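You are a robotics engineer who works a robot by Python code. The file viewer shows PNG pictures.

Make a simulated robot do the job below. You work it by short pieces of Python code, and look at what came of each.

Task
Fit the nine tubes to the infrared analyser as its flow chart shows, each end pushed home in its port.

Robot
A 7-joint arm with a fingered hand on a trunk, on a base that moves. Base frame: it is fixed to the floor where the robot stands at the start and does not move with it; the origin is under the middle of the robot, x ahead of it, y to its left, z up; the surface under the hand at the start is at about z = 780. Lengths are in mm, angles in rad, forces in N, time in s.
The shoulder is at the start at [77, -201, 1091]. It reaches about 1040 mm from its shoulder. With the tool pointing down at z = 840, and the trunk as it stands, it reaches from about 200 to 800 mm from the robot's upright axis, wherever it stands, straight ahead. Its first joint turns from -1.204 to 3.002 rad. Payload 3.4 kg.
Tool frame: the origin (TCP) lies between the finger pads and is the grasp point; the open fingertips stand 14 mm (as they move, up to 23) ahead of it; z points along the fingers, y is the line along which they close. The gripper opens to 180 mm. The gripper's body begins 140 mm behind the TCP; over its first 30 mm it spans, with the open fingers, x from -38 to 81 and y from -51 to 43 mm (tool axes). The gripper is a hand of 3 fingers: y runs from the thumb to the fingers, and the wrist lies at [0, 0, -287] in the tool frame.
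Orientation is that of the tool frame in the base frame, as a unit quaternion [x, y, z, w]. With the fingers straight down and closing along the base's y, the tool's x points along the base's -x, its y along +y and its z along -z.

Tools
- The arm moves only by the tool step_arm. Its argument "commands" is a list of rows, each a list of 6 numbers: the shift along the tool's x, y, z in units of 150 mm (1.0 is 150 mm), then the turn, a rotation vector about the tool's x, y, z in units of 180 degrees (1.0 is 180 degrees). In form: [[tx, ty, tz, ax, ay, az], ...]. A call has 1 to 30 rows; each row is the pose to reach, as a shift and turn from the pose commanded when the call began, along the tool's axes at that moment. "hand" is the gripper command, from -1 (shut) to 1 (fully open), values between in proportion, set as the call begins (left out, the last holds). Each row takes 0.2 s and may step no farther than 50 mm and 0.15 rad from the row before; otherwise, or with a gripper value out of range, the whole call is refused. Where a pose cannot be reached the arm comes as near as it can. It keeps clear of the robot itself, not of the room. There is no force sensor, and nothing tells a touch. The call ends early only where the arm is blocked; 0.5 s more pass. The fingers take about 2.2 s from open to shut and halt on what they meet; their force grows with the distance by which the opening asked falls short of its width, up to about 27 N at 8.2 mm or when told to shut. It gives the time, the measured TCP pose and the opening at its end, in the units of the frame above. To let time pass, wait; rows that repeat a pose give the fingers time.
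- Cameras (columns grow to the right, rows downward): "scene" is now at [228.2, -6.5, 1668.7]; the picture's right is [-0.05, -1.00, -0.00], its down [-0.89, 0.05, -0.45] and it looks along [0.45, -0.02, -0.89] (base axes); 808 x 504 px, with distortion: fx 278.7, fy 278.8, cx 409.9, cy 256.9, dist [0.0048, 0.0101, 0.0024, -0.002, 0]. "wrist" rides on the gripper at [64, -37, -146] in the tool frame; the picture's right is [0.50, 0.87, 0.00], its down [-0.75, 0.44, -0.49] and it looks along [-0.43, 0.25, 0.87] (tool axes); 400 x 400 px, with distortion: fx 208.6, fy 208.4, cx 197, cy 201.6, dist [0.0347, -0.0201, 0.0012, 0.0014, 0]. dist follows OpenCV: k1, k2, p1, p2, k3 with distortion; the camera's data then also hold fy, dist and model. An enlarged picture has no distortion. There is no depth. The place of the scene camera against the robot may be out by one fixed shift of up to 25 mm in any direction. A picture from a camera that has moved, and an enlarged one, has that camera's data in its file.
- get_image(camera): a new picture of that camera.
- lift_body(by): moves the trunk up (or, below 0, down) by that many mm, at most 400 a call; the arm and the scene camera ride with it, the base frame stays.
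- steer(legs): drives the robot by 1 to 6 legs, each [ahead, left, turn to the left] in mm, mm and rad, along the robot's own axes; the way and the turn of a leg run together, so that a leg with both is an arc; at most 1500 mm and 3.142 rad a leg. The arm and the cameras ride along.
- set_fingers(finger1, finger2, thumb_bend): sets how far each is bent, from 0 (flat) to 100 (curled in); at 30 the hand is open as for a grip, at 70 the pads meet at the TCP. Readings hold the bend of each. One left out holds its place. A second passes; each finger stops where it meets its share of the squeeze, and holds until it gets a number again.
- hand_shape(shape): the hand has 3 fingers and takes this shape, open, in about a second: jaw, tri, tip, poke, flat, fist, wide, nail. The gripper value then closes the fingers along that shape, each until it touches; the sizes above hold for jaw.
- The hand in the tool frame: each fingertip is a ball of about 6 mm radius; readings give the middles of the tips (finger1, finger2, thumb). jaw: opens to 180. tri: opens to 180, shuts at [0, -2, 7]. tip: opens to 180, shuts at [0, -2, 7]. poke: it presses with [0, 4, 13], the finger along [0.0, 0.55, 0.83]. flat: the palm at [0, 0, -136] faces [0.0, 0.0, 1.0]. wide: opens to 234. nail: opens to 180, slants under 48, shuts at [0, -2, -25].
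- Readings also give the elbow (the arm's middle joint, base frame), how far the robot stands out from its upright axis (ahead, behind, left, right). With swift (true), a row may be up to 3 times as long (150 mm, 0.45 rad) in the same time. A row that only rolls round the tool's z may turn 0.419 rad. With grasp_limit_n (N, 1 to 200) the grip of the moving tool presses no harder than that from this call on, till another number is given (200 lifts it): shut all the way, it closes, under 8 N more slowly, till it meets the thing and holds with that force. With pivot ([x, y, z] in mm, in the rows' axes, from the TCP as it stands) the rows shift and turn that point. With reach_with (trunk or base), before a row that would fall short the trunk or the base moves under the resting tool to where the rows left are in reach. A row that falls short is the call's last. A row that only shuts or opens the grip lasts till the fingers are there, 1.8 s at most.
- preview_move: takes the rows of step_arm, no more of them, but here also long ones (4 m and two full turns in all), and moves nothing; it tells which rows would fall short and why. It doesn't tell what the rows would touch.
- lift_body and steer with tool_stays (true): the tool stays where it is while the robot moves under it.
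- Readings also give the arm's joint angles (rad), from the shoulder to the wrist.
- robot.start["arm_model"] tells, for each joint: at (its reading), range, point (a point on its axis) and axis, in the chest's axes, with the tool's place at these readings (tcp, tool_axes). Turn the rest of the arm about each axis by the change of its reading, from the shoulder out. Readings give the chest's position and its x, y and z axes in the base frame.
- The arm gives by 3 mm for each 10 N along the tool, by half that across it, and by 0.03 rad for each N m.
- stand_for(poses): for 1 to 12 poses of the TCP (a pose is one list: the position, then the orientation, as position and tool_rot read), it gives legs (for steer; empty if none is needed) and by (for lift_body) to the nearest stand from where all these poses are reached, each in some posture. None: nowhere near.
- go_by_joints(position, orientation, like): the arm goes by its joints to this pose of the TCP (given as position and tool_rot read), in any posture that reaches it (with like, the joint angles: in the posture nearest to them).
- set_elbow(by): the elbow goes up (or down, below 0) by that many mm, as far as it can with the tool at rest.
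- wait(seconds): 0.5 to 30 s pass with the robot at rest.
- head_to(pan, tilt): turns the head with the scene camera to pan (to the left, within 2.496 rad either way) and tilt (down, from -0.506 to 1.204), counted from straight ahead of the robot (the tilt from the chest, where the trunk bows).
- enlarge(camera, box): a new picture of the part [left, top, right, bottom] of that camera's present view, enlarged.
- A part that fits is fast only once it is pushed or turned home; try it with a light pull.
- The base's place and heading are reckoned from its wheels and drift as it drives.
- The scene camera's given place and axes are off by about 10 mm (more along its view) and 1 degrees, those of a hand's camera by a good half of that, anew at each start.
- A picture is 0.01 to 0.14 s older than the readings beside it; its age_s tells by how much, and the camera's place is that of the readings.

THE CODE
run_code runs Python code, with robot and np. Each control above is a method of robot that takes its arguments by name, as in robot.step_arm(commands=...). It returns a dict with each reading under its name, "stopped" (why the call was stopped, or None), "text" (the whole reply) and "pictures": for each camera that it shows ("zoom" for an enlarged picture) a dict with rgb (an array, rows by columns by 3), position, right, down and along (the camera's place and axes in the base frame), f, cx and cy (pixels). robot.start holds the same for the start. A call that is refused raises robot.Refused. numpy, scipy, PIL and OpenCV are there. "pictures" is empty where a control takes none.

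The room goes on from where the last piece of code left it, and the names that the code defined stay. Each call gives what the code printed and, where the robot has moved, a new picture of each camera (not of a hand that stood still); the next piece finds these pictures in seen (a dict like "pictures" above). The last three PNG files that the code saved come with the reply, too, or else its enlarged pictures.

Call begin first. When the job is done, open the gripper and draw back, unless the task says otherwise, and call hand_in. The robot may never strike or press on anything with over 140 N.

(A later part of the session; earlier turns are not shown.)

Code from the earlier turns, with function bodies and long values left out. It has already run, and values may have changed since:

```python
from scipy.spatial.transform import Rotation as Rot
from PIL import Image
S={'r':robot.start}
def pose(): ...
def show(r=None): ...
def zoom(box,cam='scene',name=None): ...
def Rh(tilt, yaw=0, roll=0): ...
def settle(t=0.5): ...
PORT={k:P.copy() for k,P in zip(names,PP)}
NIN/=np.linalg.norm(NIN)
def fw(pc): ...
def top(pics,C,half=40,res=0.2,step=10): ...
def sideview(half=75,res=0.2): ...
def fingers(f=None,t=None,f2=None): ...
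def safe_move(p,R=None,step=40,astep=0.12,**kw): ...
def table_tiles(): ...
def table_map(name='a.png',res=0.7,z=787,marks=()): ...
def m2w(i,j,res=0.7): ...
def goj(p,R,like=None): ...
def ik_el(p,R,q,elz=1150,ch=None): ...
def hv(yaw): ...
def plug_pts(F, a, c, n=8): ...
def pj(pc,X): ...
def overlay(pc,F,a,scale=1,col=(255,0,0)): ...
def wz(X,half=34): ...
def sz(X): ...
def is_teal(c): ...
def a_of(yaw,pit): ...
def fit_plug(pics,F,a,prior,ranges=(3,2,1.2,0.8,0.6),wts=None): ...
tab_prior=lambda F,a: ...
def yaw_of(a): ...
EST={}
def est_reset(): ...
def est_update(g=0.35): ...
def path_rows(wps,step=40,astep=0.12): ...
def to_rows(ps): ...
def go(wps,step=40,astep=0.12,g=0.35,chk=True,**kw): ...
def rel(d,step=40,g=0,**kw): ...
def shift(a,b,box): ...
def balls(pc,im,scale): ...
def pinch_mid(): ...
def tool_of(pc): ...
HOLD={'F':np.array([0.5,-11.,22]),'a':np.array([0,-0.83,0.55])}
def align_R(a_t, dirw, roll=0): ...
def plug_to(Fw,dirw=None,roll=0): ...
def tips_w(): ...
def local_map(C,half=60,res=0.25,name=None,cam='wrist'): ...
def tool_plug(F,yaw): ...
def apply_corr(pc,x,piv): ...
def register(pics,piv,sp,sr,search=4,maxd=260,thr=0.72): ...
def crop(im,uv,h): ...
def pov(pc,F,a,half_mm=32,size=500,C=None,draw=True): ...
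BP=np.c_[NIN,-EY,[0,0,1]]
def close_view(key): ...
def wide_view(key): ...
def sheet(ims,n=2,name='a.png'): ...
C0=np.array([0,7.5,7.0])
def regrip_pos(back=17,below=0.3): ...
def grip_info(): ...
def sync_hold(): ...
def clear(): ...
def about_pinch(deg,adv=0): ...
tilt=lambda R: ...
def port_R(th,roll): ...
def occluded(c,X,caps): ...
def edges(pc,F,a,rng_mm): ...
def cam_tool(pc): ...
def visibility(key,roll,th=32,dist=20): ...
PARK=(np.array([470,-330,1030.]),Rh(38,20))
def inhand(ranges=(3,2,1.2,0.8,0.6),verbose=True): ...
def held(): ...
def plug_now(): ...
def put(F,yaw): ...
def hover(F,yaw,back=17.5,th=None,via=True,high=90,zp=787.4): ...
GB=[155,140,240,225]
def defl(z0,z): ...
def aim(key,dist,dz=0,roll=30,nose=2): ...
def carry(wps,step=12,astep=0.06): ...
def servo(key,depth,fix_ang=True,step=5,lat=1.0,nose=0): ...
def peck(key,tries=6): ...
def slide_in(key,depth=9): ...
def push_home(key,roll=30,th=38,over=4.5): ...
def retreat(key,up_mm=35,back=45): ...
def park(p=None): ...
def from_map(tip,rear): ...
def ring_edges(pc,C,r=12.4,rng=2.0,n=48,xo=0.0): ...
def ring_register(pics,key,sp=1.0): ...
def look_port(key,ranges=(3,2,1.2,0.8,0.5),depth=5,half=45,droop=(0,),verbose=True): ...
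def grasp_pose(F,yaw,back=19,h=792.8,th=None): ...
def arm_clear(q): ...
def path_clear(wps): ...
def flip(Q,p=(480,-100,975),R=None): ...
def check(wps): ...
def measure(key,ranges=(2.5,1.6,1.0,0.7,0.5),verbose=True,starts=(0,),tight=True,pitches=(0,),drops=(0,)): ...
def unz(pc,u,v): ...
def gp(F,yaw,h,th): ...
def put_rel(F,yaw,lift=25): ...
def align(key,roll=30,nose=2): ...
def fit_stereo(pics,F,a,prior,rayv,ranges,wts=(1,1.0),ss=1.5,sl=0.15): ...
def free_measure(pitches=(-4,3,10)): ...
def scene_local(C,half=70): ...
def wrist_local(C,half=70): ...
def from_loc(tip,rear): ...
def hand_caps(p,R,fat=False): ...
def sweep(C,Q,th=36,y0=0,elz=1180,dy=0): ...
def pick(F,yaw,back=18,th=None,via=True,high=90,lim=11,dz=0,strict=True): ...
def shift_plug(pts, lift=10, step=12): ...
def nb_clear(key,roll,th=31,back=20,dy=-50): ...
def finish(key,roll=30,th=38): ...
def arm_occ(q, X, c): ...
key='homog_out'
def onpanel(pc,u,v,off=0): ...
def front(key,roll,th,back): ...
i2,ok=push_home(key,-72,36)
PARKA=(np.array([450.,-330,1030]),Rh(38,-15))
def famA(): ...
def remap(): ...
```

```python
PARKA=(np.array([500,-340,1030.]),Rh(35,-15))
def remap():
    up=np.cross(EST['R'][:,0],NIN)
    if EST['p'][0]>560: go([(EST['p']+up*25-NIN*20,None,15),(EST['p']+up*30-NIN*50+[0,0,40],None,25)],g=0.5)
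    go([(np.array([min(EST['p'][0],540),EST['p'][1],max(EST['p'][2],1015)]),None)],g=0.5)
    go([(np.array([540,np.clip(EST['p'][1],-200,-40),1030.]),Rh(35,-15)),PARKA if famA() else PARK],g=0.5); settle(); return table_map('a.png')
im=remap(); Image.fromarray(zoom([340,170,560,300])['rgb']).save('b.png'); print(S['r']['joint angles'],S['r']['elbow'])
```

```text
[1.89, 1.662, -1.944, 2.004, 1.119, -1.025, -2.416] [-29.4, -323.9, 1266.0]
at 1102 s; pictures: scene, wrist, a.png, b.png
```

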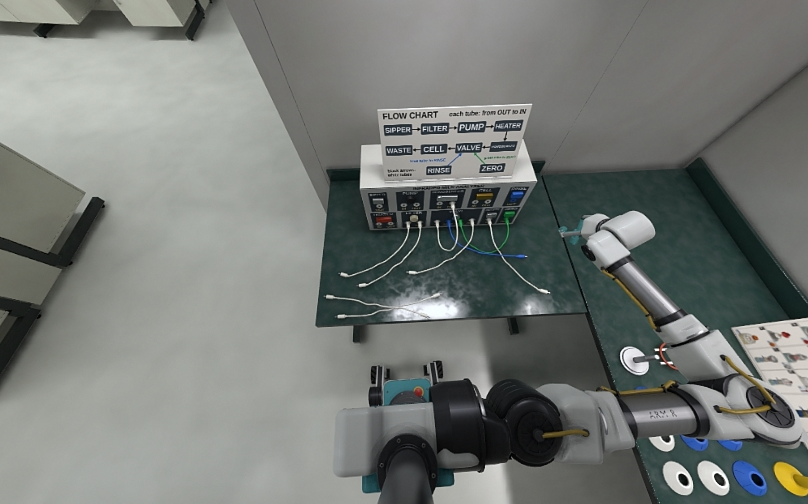

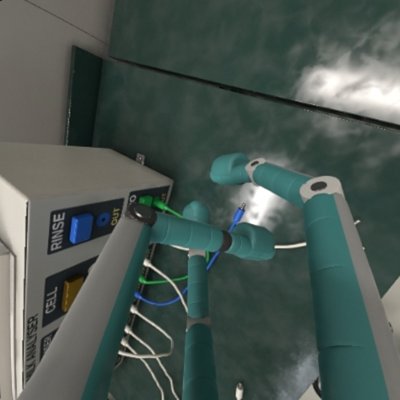

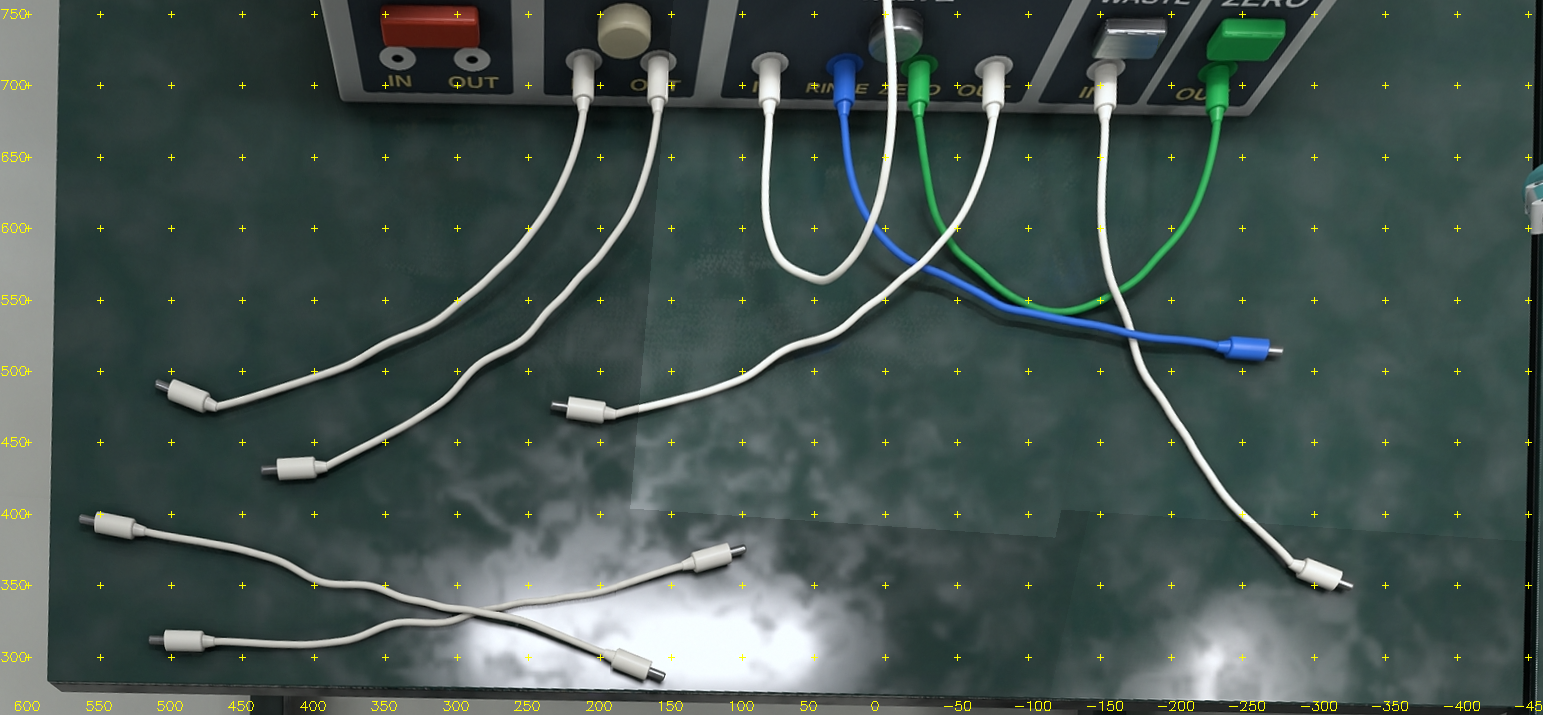

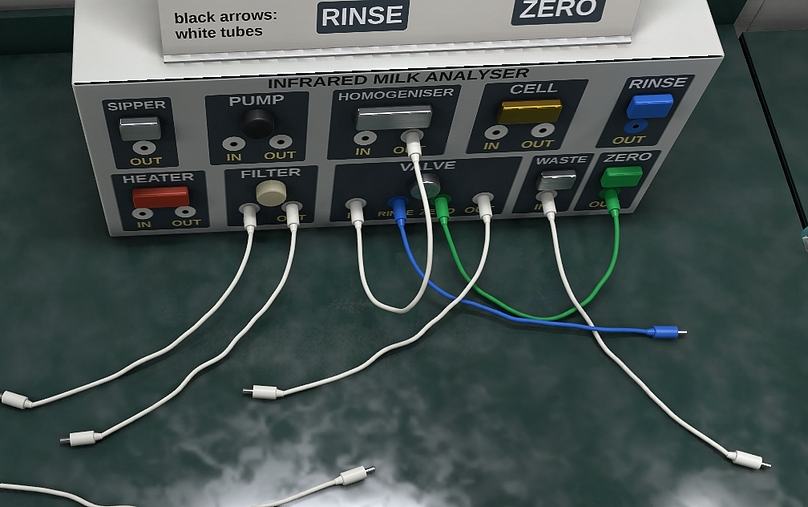

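```python
F,yaw=from_map((1283,351),(1230,347)); print(F,yaw)
go([(np.array([500,-240,930.]),Rh(35,-70))],g=0.5)
ims=pick(F,yaw,back=17,th=34,lim=11,high=60,strict=False)
shift_plug([(465,-235,-110,22),(395,-165,-132,22),(330,-70,-155,15),(299,22,-175,10)])
go([(np.array([380,-60,930.]),Rh(34,-130)),(np.array([480,-200,1000.]),Rh(35,-60))],g=0.5)
im=remap()
```

```text
[ 515.14 -267.03  787.4 ] -94.31602751986574
plug [ 514.25 -264.84  787.26] yaw -95.6 pitch 1.5 [(52, 55)] moved [-0.89  2.19 -0.14]
at table: shift [ 0.57  0.1  -0.07] [(55, 62)] z meas/cmd 799.1/798.8 finger defl [0.33 0.5 ] [-0.89 -0.88]
inhand F [ 0.05 -7.57 20.87] a [ 0.05 -0.8   0.6 ] tilt 36.5 back 18.6 off [-0.35 -0.52 -0.68] [(51, 54)] [[10.3, 6.7, 9.3], [-12.8, 7.0, 8.9]]
held True
at 1135 s; pictures: scene, wrist, a.png
```

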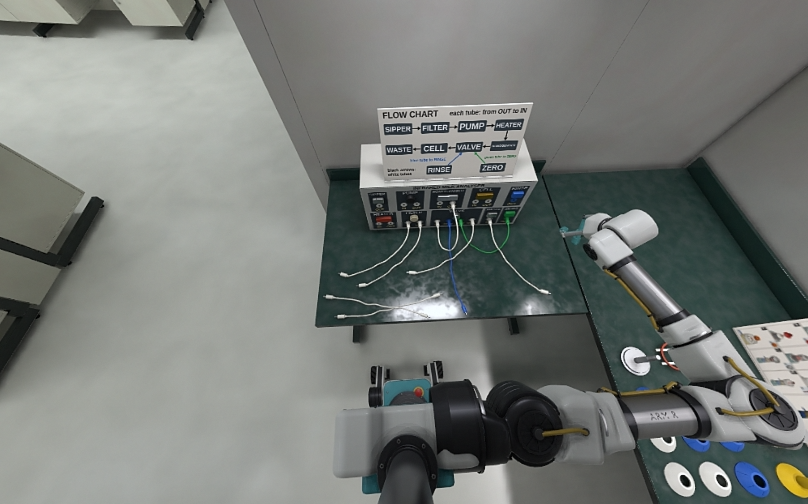

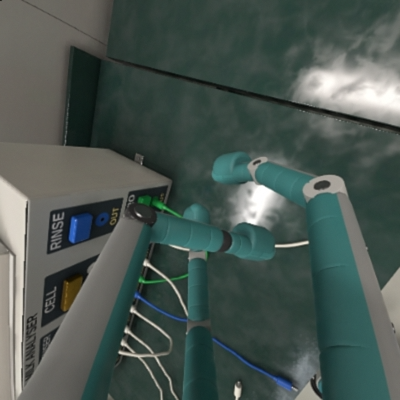

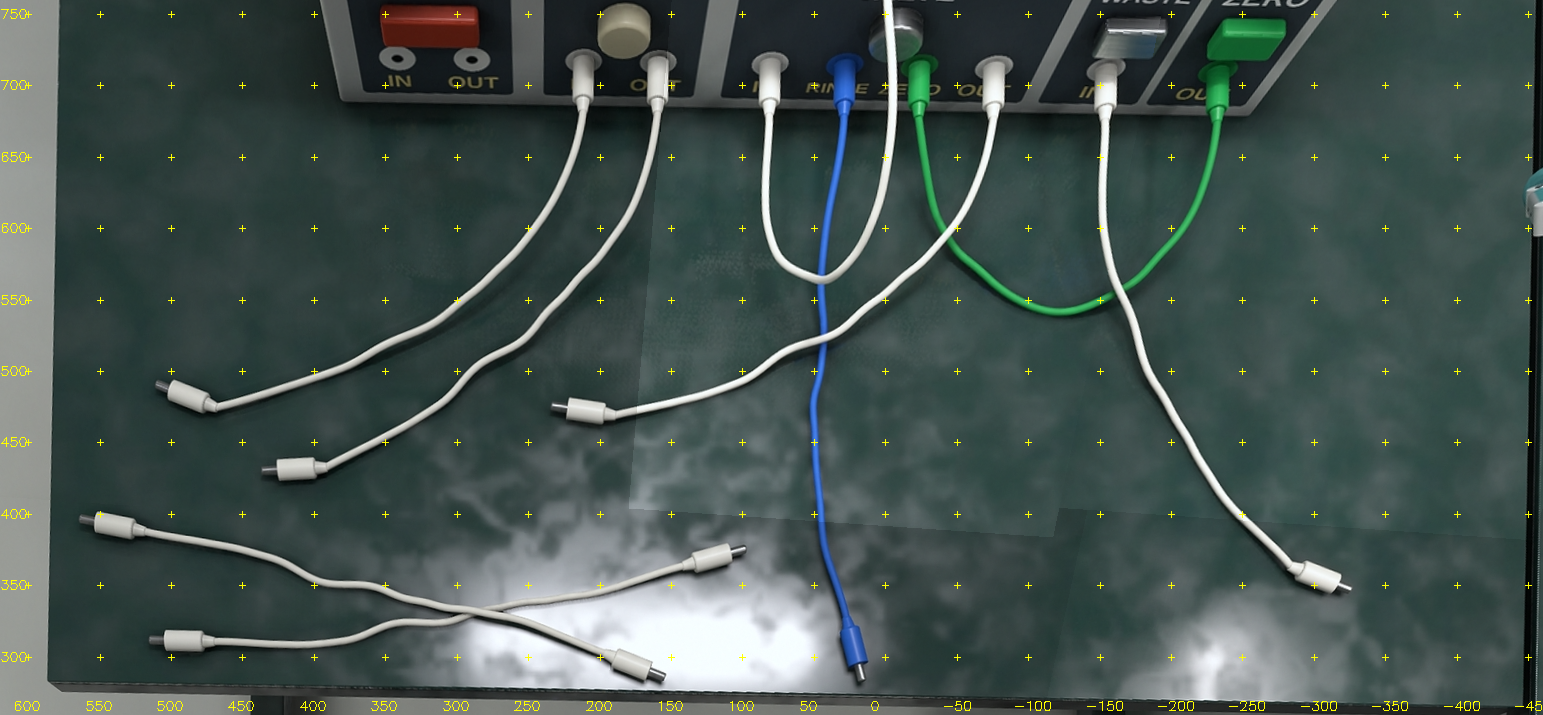

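```python
F,yaw=from_map((551,406),(605,413)); print(F,yaw)
go([(np.array([450,-150,980.]),Rh(32,-90)),(np.array([380,0,930.]),Rh(32,-170)),(np.array([420,150,900.]),Rh(32,-240))],g=0.5)
print(S['r']['joint angles'])
ims=pick(F,yaw,back=17,th=32,lim=11,high=60,strict=False)
y0=yaw_of(plug_now()[1])
shift_plug([(420,180,115,30),(350,100,145,35),(310,15,165,35),(297,-55,177,10)])
go([(np.array([380,-100,900.]),Rh(34,-150))],g=0.5)
F,yaw=from_map((1351,590),(1300,572)); print(F,yaw)
ims=pick(F,yaw,back=17,th=34,lim=11,high=60,strict=False)
shift_plug([(320,-250,-145,15),(297,-150,-180,10),(298,-135,-190,8)])
go([(np.array([380,-150,930.]),Rh(34,-130)),(np.array([480,-200,1000.]),Rh(35,-60))],g=0.5)
im=remap()
```

```text
[474.31 222.84 787.4 ] 82.61395684873277
Traceback (most recent call last):
  File "code128", line 2, in <module>
    go([(np.array([450,-150,980.]),Rh(32,-90)),(np.array([380,0,930.]),Rh(32,-170)),(np.array([420,150,900.]),Rh(32,-240))],g=0.5)
    ~~^^^^^^^^^^^^^^^^^^^^^^^^^^^^^^^^^^^^^^^^^^^^^^^^^^^^^^^^^^^^^^^^^^^^^^^^^^^^^^^^^^^^^^^^^^^^^^^^^^^^^^^^^^^^^^^^^^^^^^^^^^^^
  File "code29", line 26, in go
    if 'every row' not in txt: raise RuntimeError(txt)
                               ^^^^^^^^^^^^^^^^^^^^^^^
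RuntimeError: would fall short: row 23, 24, 25, 26, 27, 28 (row 23: joint 4, 6 at its end (1 is at the shoulder); short by 10.0 mm and 3.508 rad; another posture of the arm reaches the last pose; with reach_with the robot looks for a place from which the rows are in reach)
at 1135 s; pictures: scene, wrist
```

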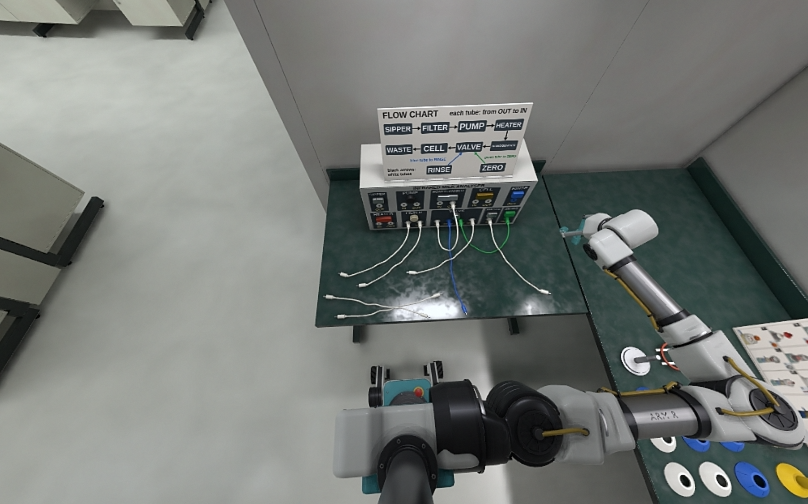

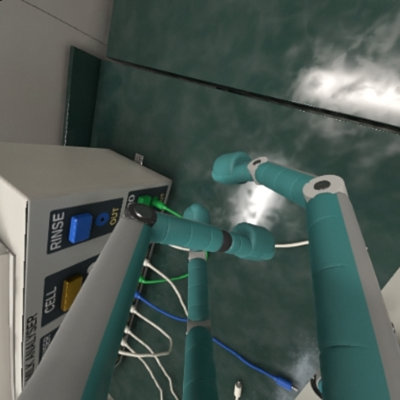

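```python
go([(np.array([450,-150,980.]),Rh(32,-90)),(np.array([380,0,930.]),Rh(32,-170))],g=0.5)
go([(np.array([420,150,900.]),Rh(32,-240))],g=0.5)
print(S['r']['joint angles'])
ims=pick(F,yaw,back=17,th=32,lim=11,high=60,strict=False)
shift_plug([(420,180,115,30),(350,100,145,35),(310,15,165,35),(297,-55,177,10)])
go([(np.array([380,-100,900.]),Rh(34,-150))],g=0.5)
F,yaw=from_map((1351,590),(1300,572)); print(F,yaw)
ims=pick(F,yaw,back=17,th=34,lim=11,high=60,strict=False)
shift_plug([(320,-250,-145,15),(297,-150,-180,10),(298,-135,-190,8)])
go([(np.array([380,-150,930.]),Rh(34,-130)),(np.array([480,-200,1000.]),Rh(35,-60))],g=0.5)
im=remap()
```

```text
[1.426, 0.922, -1.597, 1.925, 1.937, -1.218, 1.934]
plug [475.81 221.35 787.94] yaw 80.3 pitch 2.8 [(55, 55)] moved [ 1.5  -1.49  0.54]
at table: shift [-0.94 -1.03  0.65] [(62, 62)] z meas/cmd 797.9/798.7 finger defl [-0.1   0.02] [-4.66 -8.47]
at table: shift [-0.94 -1.03  0.65] [(62, 62)] z meas/cmd 798.6/799.2 finger defl [0.1  0.11] [-0.01 -0.14]
inhand F [-0.23 -6.94 18.04] a [-0.04 -0.87  0.48] tilt 28.9 back 16.0 off [-0.44 -0.73 -1.35] [(50, 50)] [[11.0, 6.0, 8.3], [-11.0, 6.7, 9.6]]
held True
[ 350.8  -314.92  787.4 ] -109.44003482817621
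plug [ 351.01 -315.12  787.63] yaw -112.2 pitch 1.0 [(58, 61)] moved [ 0.21 -0.2   0.23]
at table: shift [ 1.28  0.46 -0.31] [(55, 55)] z meas/cmd 799.2/798.8 finger defl [-1.74  1.92] [-0.09  0.03]
inhand F [ 4.75 -4.73 19.46] a [ 0.21 -0.8   0.57] tilt 34.4 back 16.4 off [ 0.28 -1.05 -1.59] [(47, 52)] [[12.2, 10.5, 10.0], [-9.0, 4.1, 7.2]]
held True
at 1197 s; pictures: scene, wrist, a.png
```

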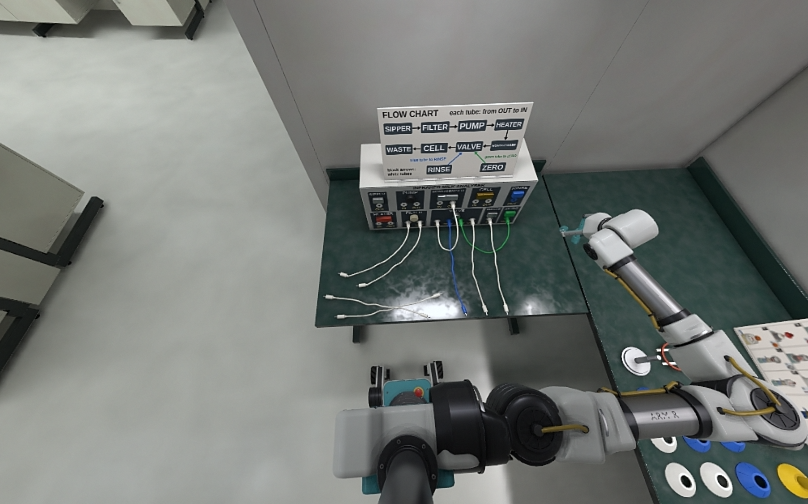

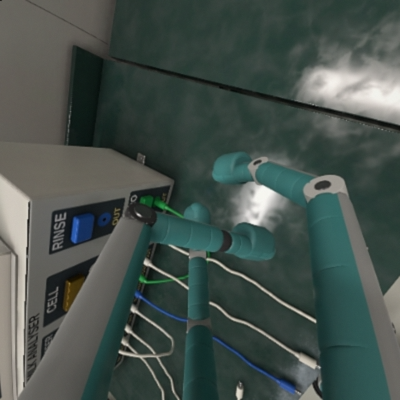

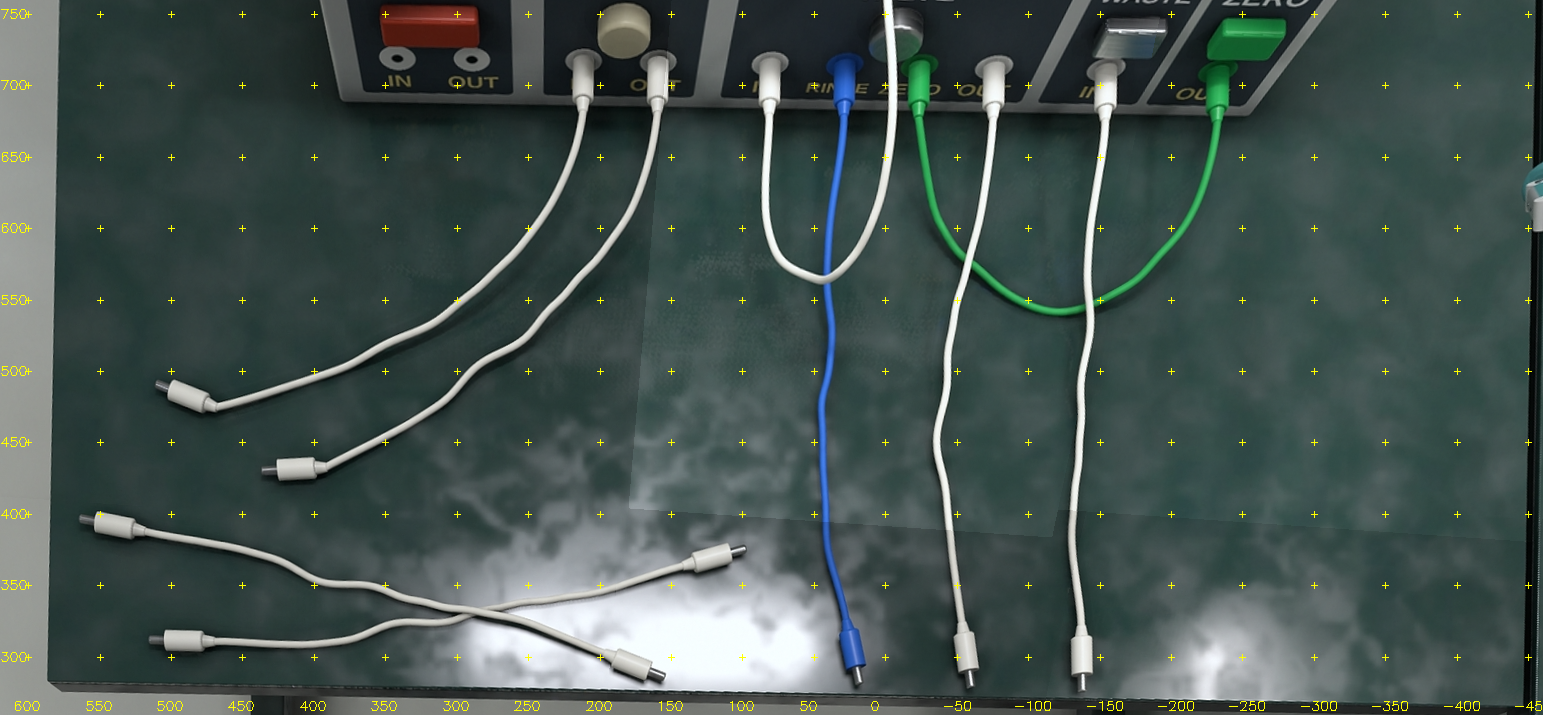

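```python
key='rinse'
F,yaw=from_map((858,685),(849,629)); print(F,yaw)
go([(np.array([450,-150,980.]),Rh(34,-90)),(np.array([350,0,900.]),Rh(36,-165))],g=0.5)
ims=pick(F,yaw,back=19,th=37,lim=11,high=60)
wps=[plug_to([305,-10,820],hv(-165)),plug_to([345,-115,840],hv(-130)),plug_to([445,-195,855],hv(-90),-10)]
carry(wps); out=[np.hstack(ims[1:3]),free_measure(pitches=(-6,0,6,12))]
wps=[plug_to([545,-210,890],hv(-48),-38)]
print(path_clear(wps)); carry(wps); out.append(free_measure(pitches=(-6,0,6,12)))
sheet(out,1)
```

```text
[292.7   21.36 787.4 ] -170.8698235177214
plug [292.39  20.8  786.74] yaw -169.0 pitch 1.6 [(56, 62)] moved [-0.31 -0.56 -0.66]
at table: shift [-0.93 -1.33  1.  ] [(56, 58)] z meas/cmd 798.4/798.9 finger defl [-0.21 -0.01] [-2.34 -0.78]
inhand F [ 1.08 -7.19 20.78] a [ 0.04 -0.82  0.57] tilt 34.6 back 17.9 off [-0.2  -0.98 -1.41] [(46, 46)] [[11.1, 6.6, 9.6], [-10.8, 6.5, 8.8]]
free: in-hand tilt 33 yaw 2 back 18.0 off [-0.16 -1.03 -1.57] [(53, 56), (49, 56)] [ 0.38 -0.22  0.35] [[11.1, 6.6, 9.6], [-10.8, 6.5, 8.8]]
(array([ 71, 171]), array([ 1.73,  0.66, -2.33,  1.66,  1.18, -1.62, -1.46]))
free: in-hand tilt 34 yaw 3 back 18.1 off [ 0.08 -1.35 -1.98] [(51, 53), (10, 14)] [-0.62 -2.37  0.47] [[11.1, 6.6, 9.6], [-10.8, 6.5, 8.8]]
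at 1223 s; pictures: scene, wrist, a.png
```

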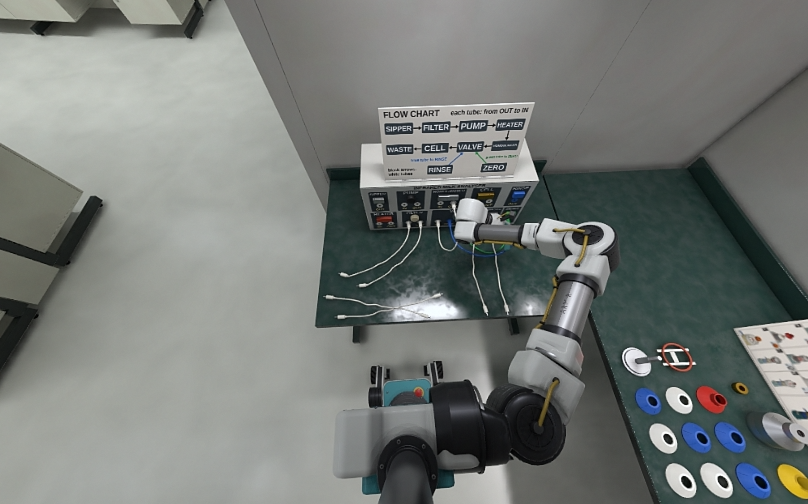

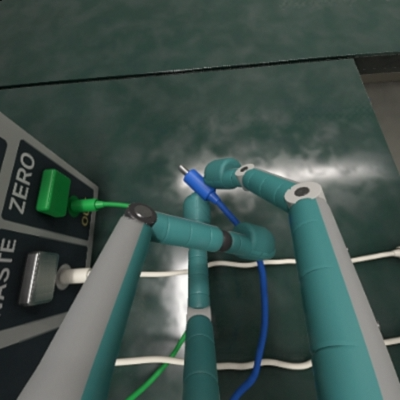

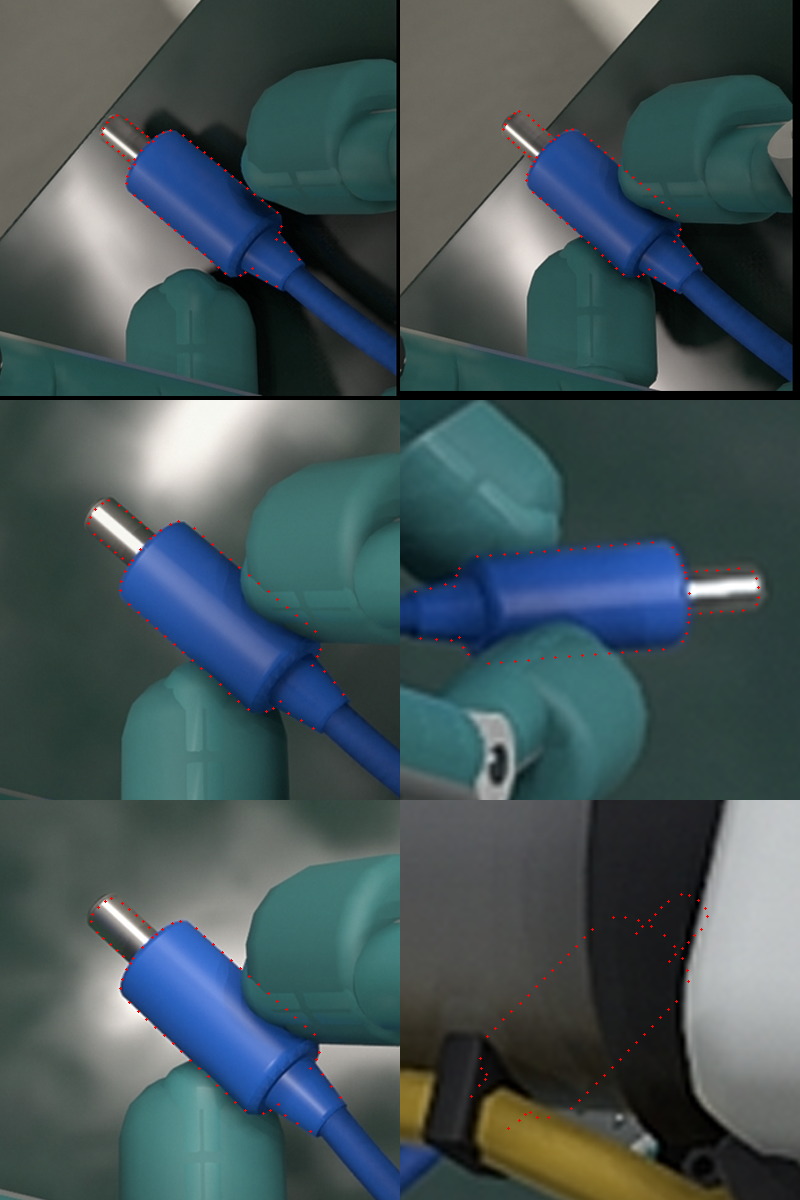

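```python
wps=[plug_to([600,-204,930],hv(-22),-52),aim(key,40,0,roll=-66,nose=0)]
print(path_clear(wps)); out=[]
for w in wps:
    carry([w],step=10,astep=0.05); out.append(free_measure(pitches=(-8,0,8)))
sheet(out,1); print(S['r']['joint angles'])
```

```text
(array([ 76, 178]), array([ 1.8 ,  0.73, -2.57,  1.87,  0.48, -1.58, -1.98]))
free: in-hand tilt 36 yaw 9 back 18.3 off [ 0.48 -1.19 -1.74] [(47, 52), (31, 33)] [ 0.6  -0.27  0.93] [[10.6, 8.3, 10.5], [-10.6, 6.5, 9.2]]
free: in-hand tilt 49 yaw 14 back 18.8 off [ 0.64 -2.2  -1.98] [(48, 49), (35, 39)] [ 0.28 -0.25  0.39] [[9.9, 10.4, 10.2], [-11.1, 5.5, 9.5]]
[1.543, 0.876, -2.192, 1.862, 0.297, -1.688, -2.196]
at 1231 s; pictures: scene, wrist, a.png
```

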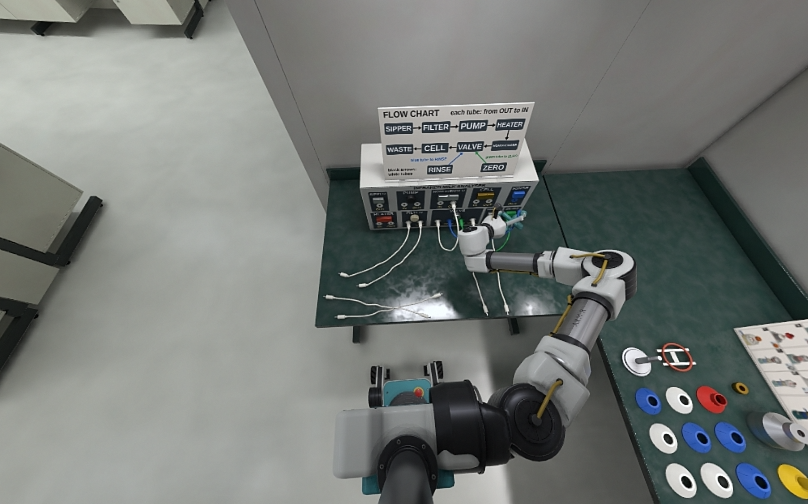

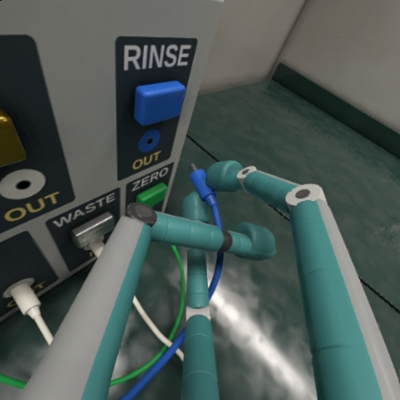

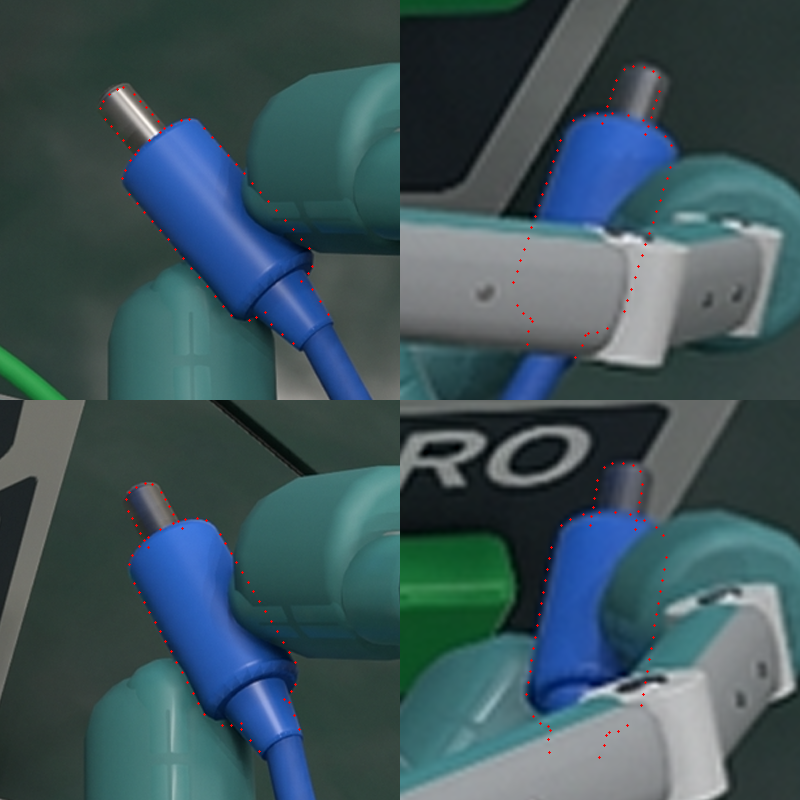

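```python
Fw,aw=plug_now(); print('world dir',np.degrees(BP.T@aw)[1:],'tip',BP.T@(Fw+11*aw-PORT[key]),'hand tilt',tilt(EST['R']))
R=Rot.from_rotvec(NIN*np.radians(4)).as_matrix()@EST['R']
p=PORT[key]-NIN*10-R@(HOLD['F']+11*HOLD['a'])
carry([(p,R)],step=6,astep=0.03)
measure(key,(3,2,1.2,0.7,0.5),pitches=(-8,-3,3,8),drops=(0,),tight=True); sheet([S['mim']],1); print(S['r']['fingertips'],HOLD)
```

```text
world dir [-18.96   3.42] tip [-43.33 -10.85   0.07] hand tilt 34.36424709477643
Traceback (most recent call last):
  File "code132", line 4, in <module>
    carry([(p,R)],step=6,astep=0.03)
    ~~~~~^^^^^^^^^^^^^^^^^^^^^^^^^^^
  File "code57", line 8, in carry
    if not held(): raise RuntimeError('dropped')
                   ^^^^^^^^^^^^^^^^^^^^^^^^^^^^^
RuntimeError: dropped
at 1236 s; pictures: scene, wrist
```

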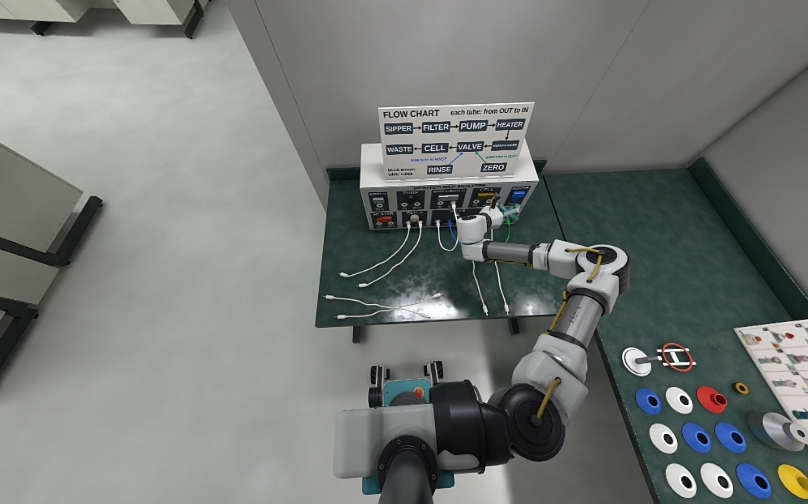

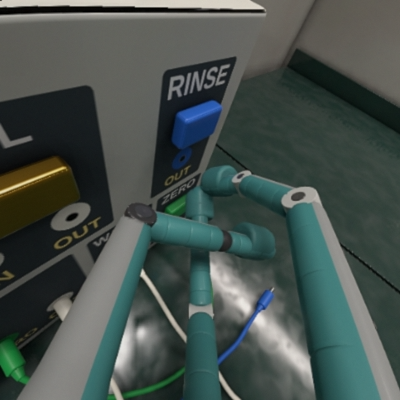

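```python
fingers(63); im=remap()
# side view of the tails' droop from the wrist camera
Image.fromarray(scene_local([520,-250,787])).save('b.png')
```

```text
at 1244 s; pictures: scene, wrist, a.png, b.png
```

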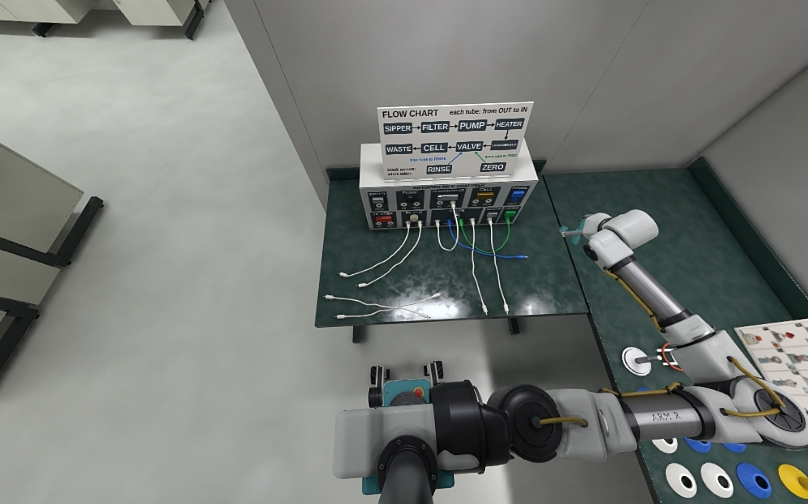

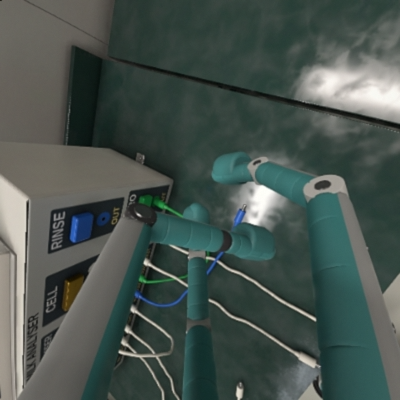

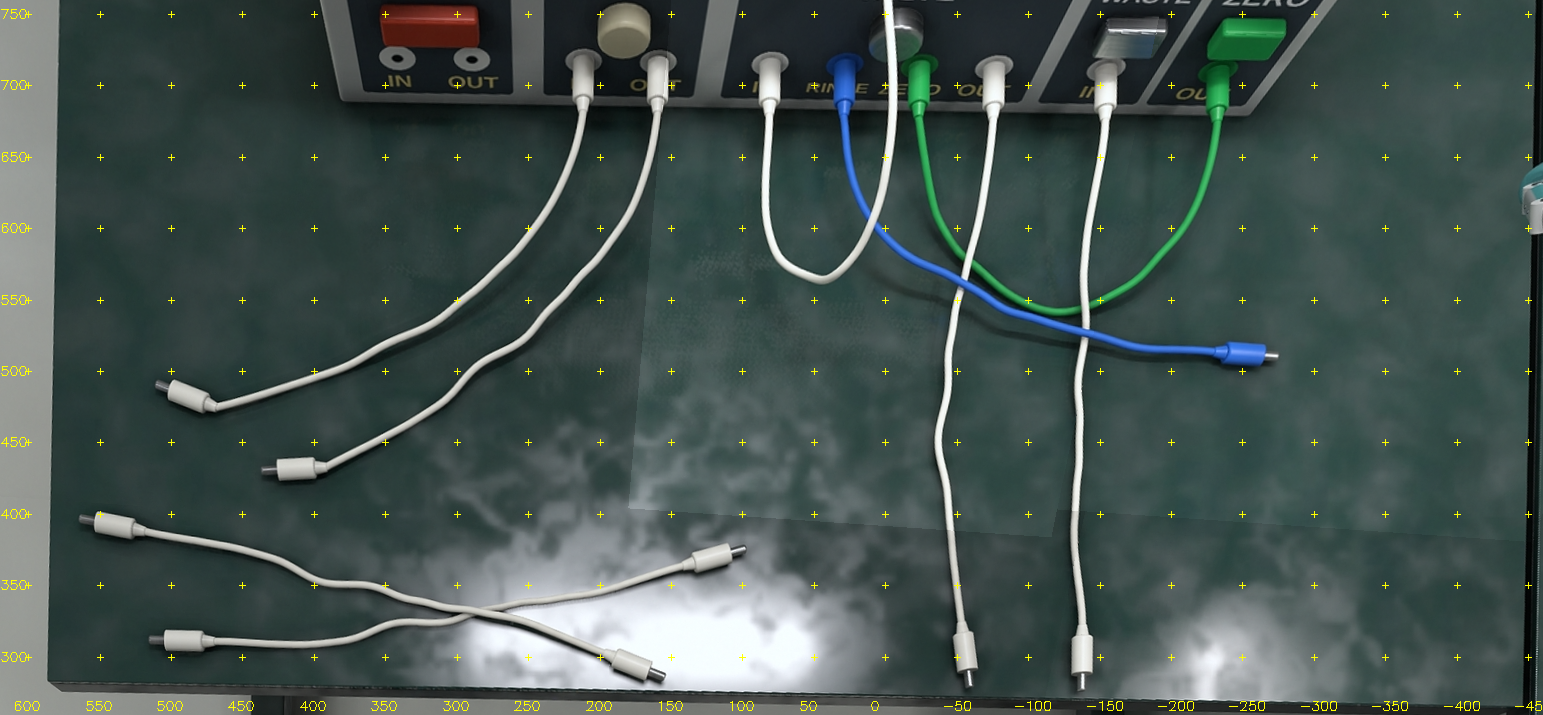

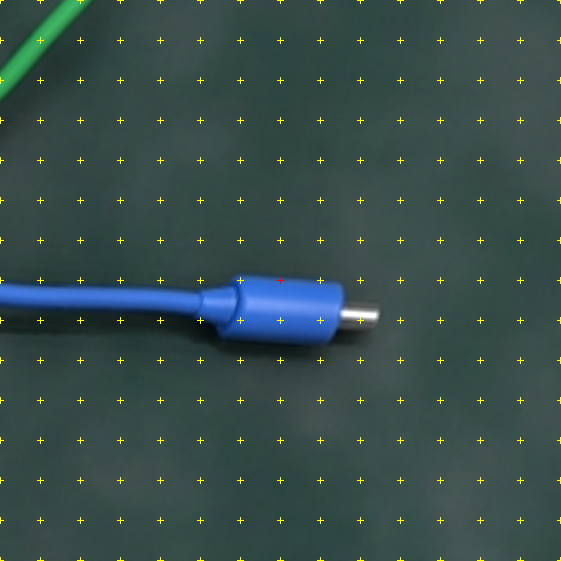

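```python
def probe(C,yaw,th,z_hi=789.5,z_lo=782):
    R=Rh(th,yaw); P=lambda z:np.array([C[0],C[1],z])-R@C0
    go([(P(z_hi+25),R),(P(z_hi+2),R,8)],g=0.4); fingers(63); fingers(65.5); settle(); est_update(0.3)
    z0=fw(zoom(GB,'wrist'))
    for z in np.arange(z_hi,z_lo,-0.6):
        go([(P(z),R)],g=0,chk=False); settle(); zz=fw(zoom(GB,'wrist')); s1,s2=defl(z0,zz)
        p,Rm=pose(); t=np.array(S['r']['fingertips']); hb=[(p+Rm@t[k])[2] for k in (0,1)]
        print('th',th,'cmd %.1f meas %.1f'%(z,(p+Rm@C0)[2]),'balls',np.round(hb,1),np.round(s1,1),np.round(s2,1))
        if max(np.abs(s1).max(),np.abs(s2).max())>2: break
    rel([0,0,20],step=8)
go([(np.array([450,-300,900.]),Rh(25,-80))],g=0.5)
for th in (37,22,10): probe([440,-300],-93,th)
```

```text
th 37 cmd 789.5 meas 790.5 balls [790.2 790.4] [-0.1 -0. ] [-0. -0.]
th 37 cmd 788.9 meas 789.0 balls [788.7 788.9] [-1.2 -0.1] [-0.1  0.1]
th 37 cmd 788.3 meas 789.3 balls [787.9 787.5] [-2.6  4. ] [ 8.  10.5]
th 22 cmd 789.5 meas 789.2 balls [788.3 788.6] [0. 0.] [0. 0.]
th 22 cmd 788.9 meas 789.2 balls [788.3 788.6] [0. 0.] [0. 0.]
th 22 cmd 788.3 meas 788.8 balls [787.9 788.2] [0. 0.] [-0.7 -0.6]
th 22 cmd 787.7 meas 788.8 balls [787.6 788.2] [-8.6  0.2] [ 0.5 -1. ]
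th 10 cmd 789.5 meas 789.1 balls [787.3 788.7] [0.1 0.1] [ 0. -0.]
th 10 cmd 788.9 meas 789.0 balls [789.2 788.6] [-3.5  0.2] [ 0. -0.]
at 1272 s; pictures: scene, wrist, 2688_zoom.png, 2691_zoom.png, 2694_zoom.png
```

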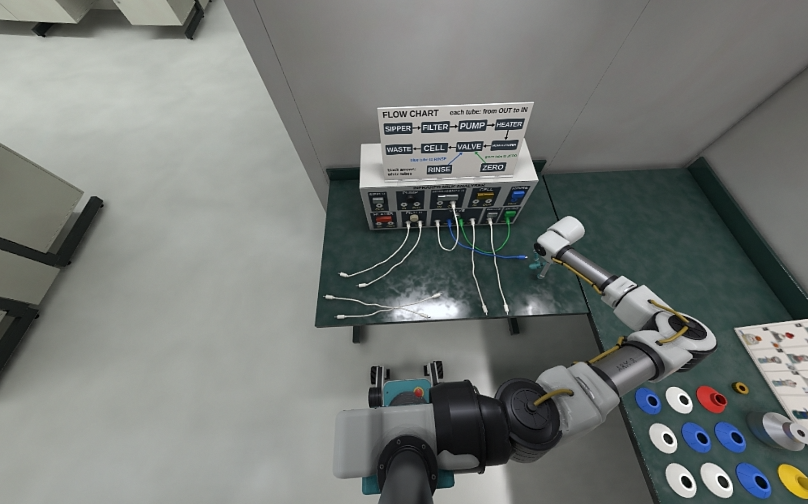

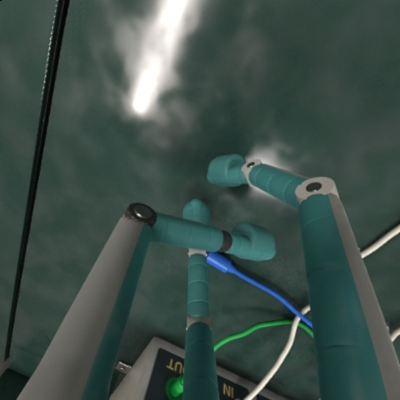

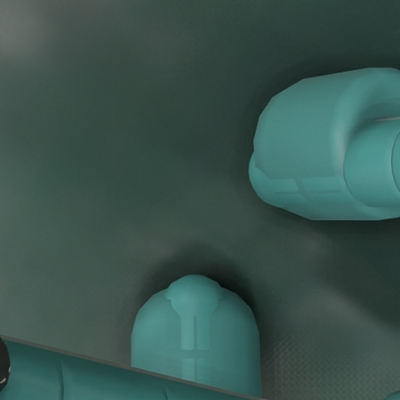

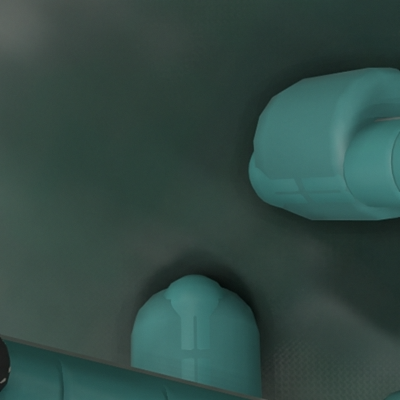

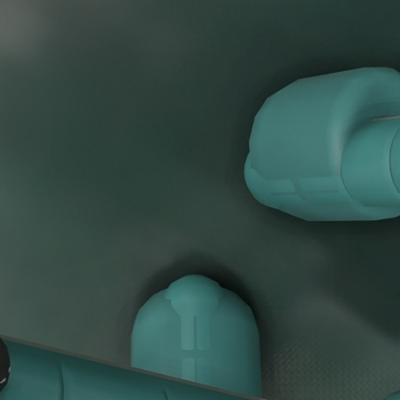

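```python
F,yaw=from_map((1279,356),(1226,353)); print(F,yaw)
ims=pick(F,yaw,back=18,th=35,lim=10,high=50,strict=False)
def lay_pose(Cp,yaw,zball,th):
    # pose that puts the pinch point over Cp with the hand heading yaw
    R=Rh(th,yaw); return np.array([Cp[0],Cp[1],zball])-R@C0,R
TT=m2w(1073,545); print('tail point',TT)
wps=[lay_pose([470,-215],-112,812,35),lay_pose([415,-165],-135,812,35),lay_pose(TT,-153,806,35)]
carry(wps)
i1=free_measure(); w=wrist_local(TT,50); s=scene_local(TT,50)
sheet([i1,np.hstack([w[:400,:400],s[:400,:400]])],1)
```

```text
[ 511.43 -264.24  787.4 ] -93.23970029610209
plug [ 510.48 -262.42  787.73] yaw -93.9 pitch 0.4 [(54, 55)] moved [-0.95  1.82  0.33]
at table: shift [ 0.65 -0.08  0.05] [(59, 61)] z meas/cmd 798.1/798.8 finger defl [-1.28 -0.14] [-1.34 -1.12]
inhand F [-0.75 -6.57 19.75] a [-0.01 -0.8   0.6 ] tilt 36.6 back 17.9 off [-0.14 -0.63 -0.85] [(49, 51)] [[10.3, 7.3, 7.4], [-11.9, 7.1, 9.0]]
tail point [ 378.5 -131.1  787. ]
free: in-hand tilt 40 yaw -3 back 17.7 off [-0.32 -1.03 -1.27] [(48, 50), (55, 59)] [-0.7  -0.99 -0.02] [[9.7, 6.1, 7.8], [-11.9, 7.1, 9.0]]
at 1290 s; pictures: scene, wrist, a.png
```

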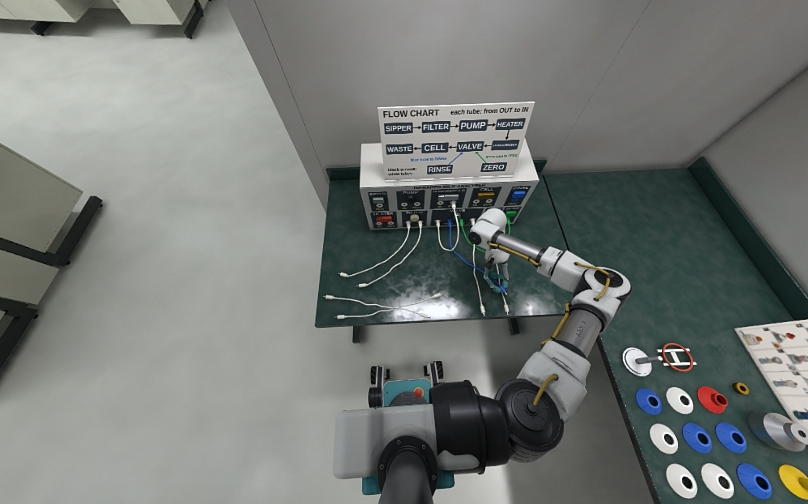

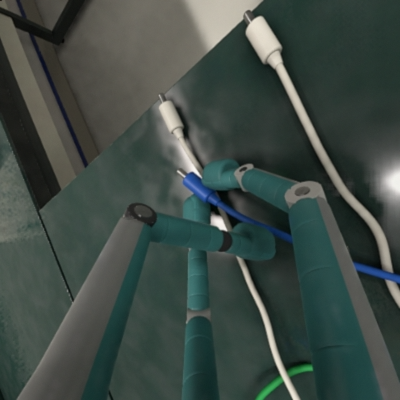

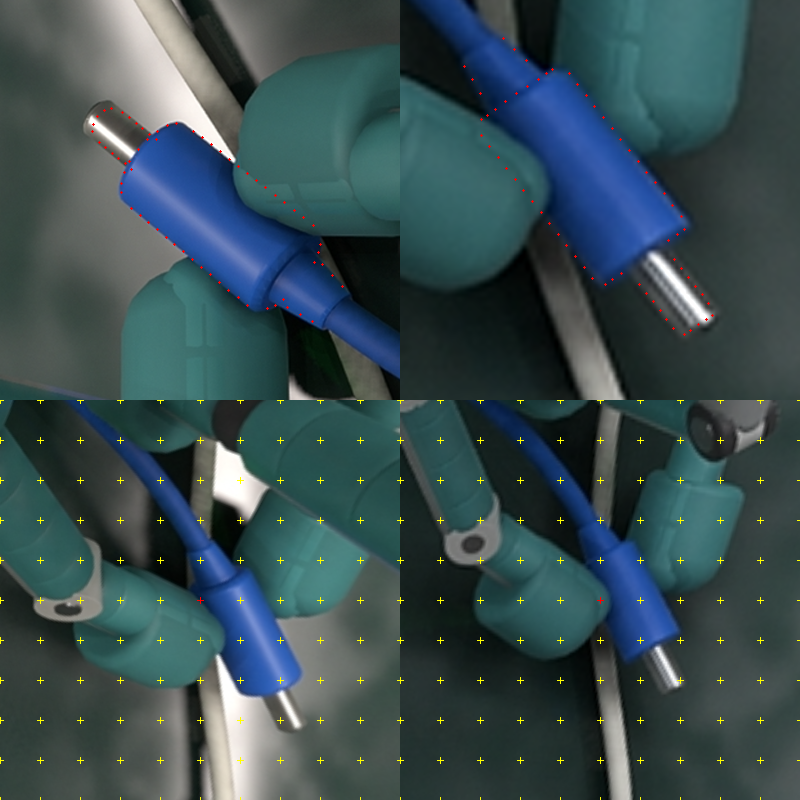

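```python
T2=TT+[0,-2.7,0]
go([lay_pose(T2,-153,797,35)+(5,),lay_pose(T2,-153,793.8,35)+(2,)],g=0,chk=False,grasp_limit_n=12); settle()
fingers(65.8); out=[free_measure()]
go([lay_pose(T2,-153,790.3,35)+(1.5,)],g=0,chk=False); settle(); print(S['r']['fingertips'])
HOLD['off']=np.array([0,1,1.3]); HOLD['F']=HOLD['F']+np.array([0,-2,-2.8]); out.append(free_measure())
fingers(69); rel([0,0,14],step=5); settle(); out.append(free_measure(pitches=(-10,-4,3,10)))
sheet(out,1)
```

```text
free: in-hand tilt 40 yaw -3 back 19.6 off [ 0.87 -0.95 -1.07] [(19, 25), (26, 38)] [-0.59 -0.8  -0.19] [[15.2, 8.7, 8.5], [-14.9, 9.5, 7.6]]
[[15.2, 8.7, 8.5], [-14.9, 9.5, 7.6], [0.0, 53.4, -38.4]]
free: in-hand tilt 40 yaw -3 back 17.3 off [1.28 2.25 1.72] [(16, 18), (23, 31)] [-1.24 -0.95 -0.53] [[15.2, 8.7, 8.5], [-14.9, 9.5, 7.6]]
free: in-hand tilt 40 yaw -3 back 18.9 off [-1.35  1.87  1.83] [(24, 29), (15, 20)] [2.88 0.25 2.36] [[7.6, 3.3, 7.0], [-7.3, 4.7, 7.8]]
at 1298 s; pictures: scene, wrist, a.png
```

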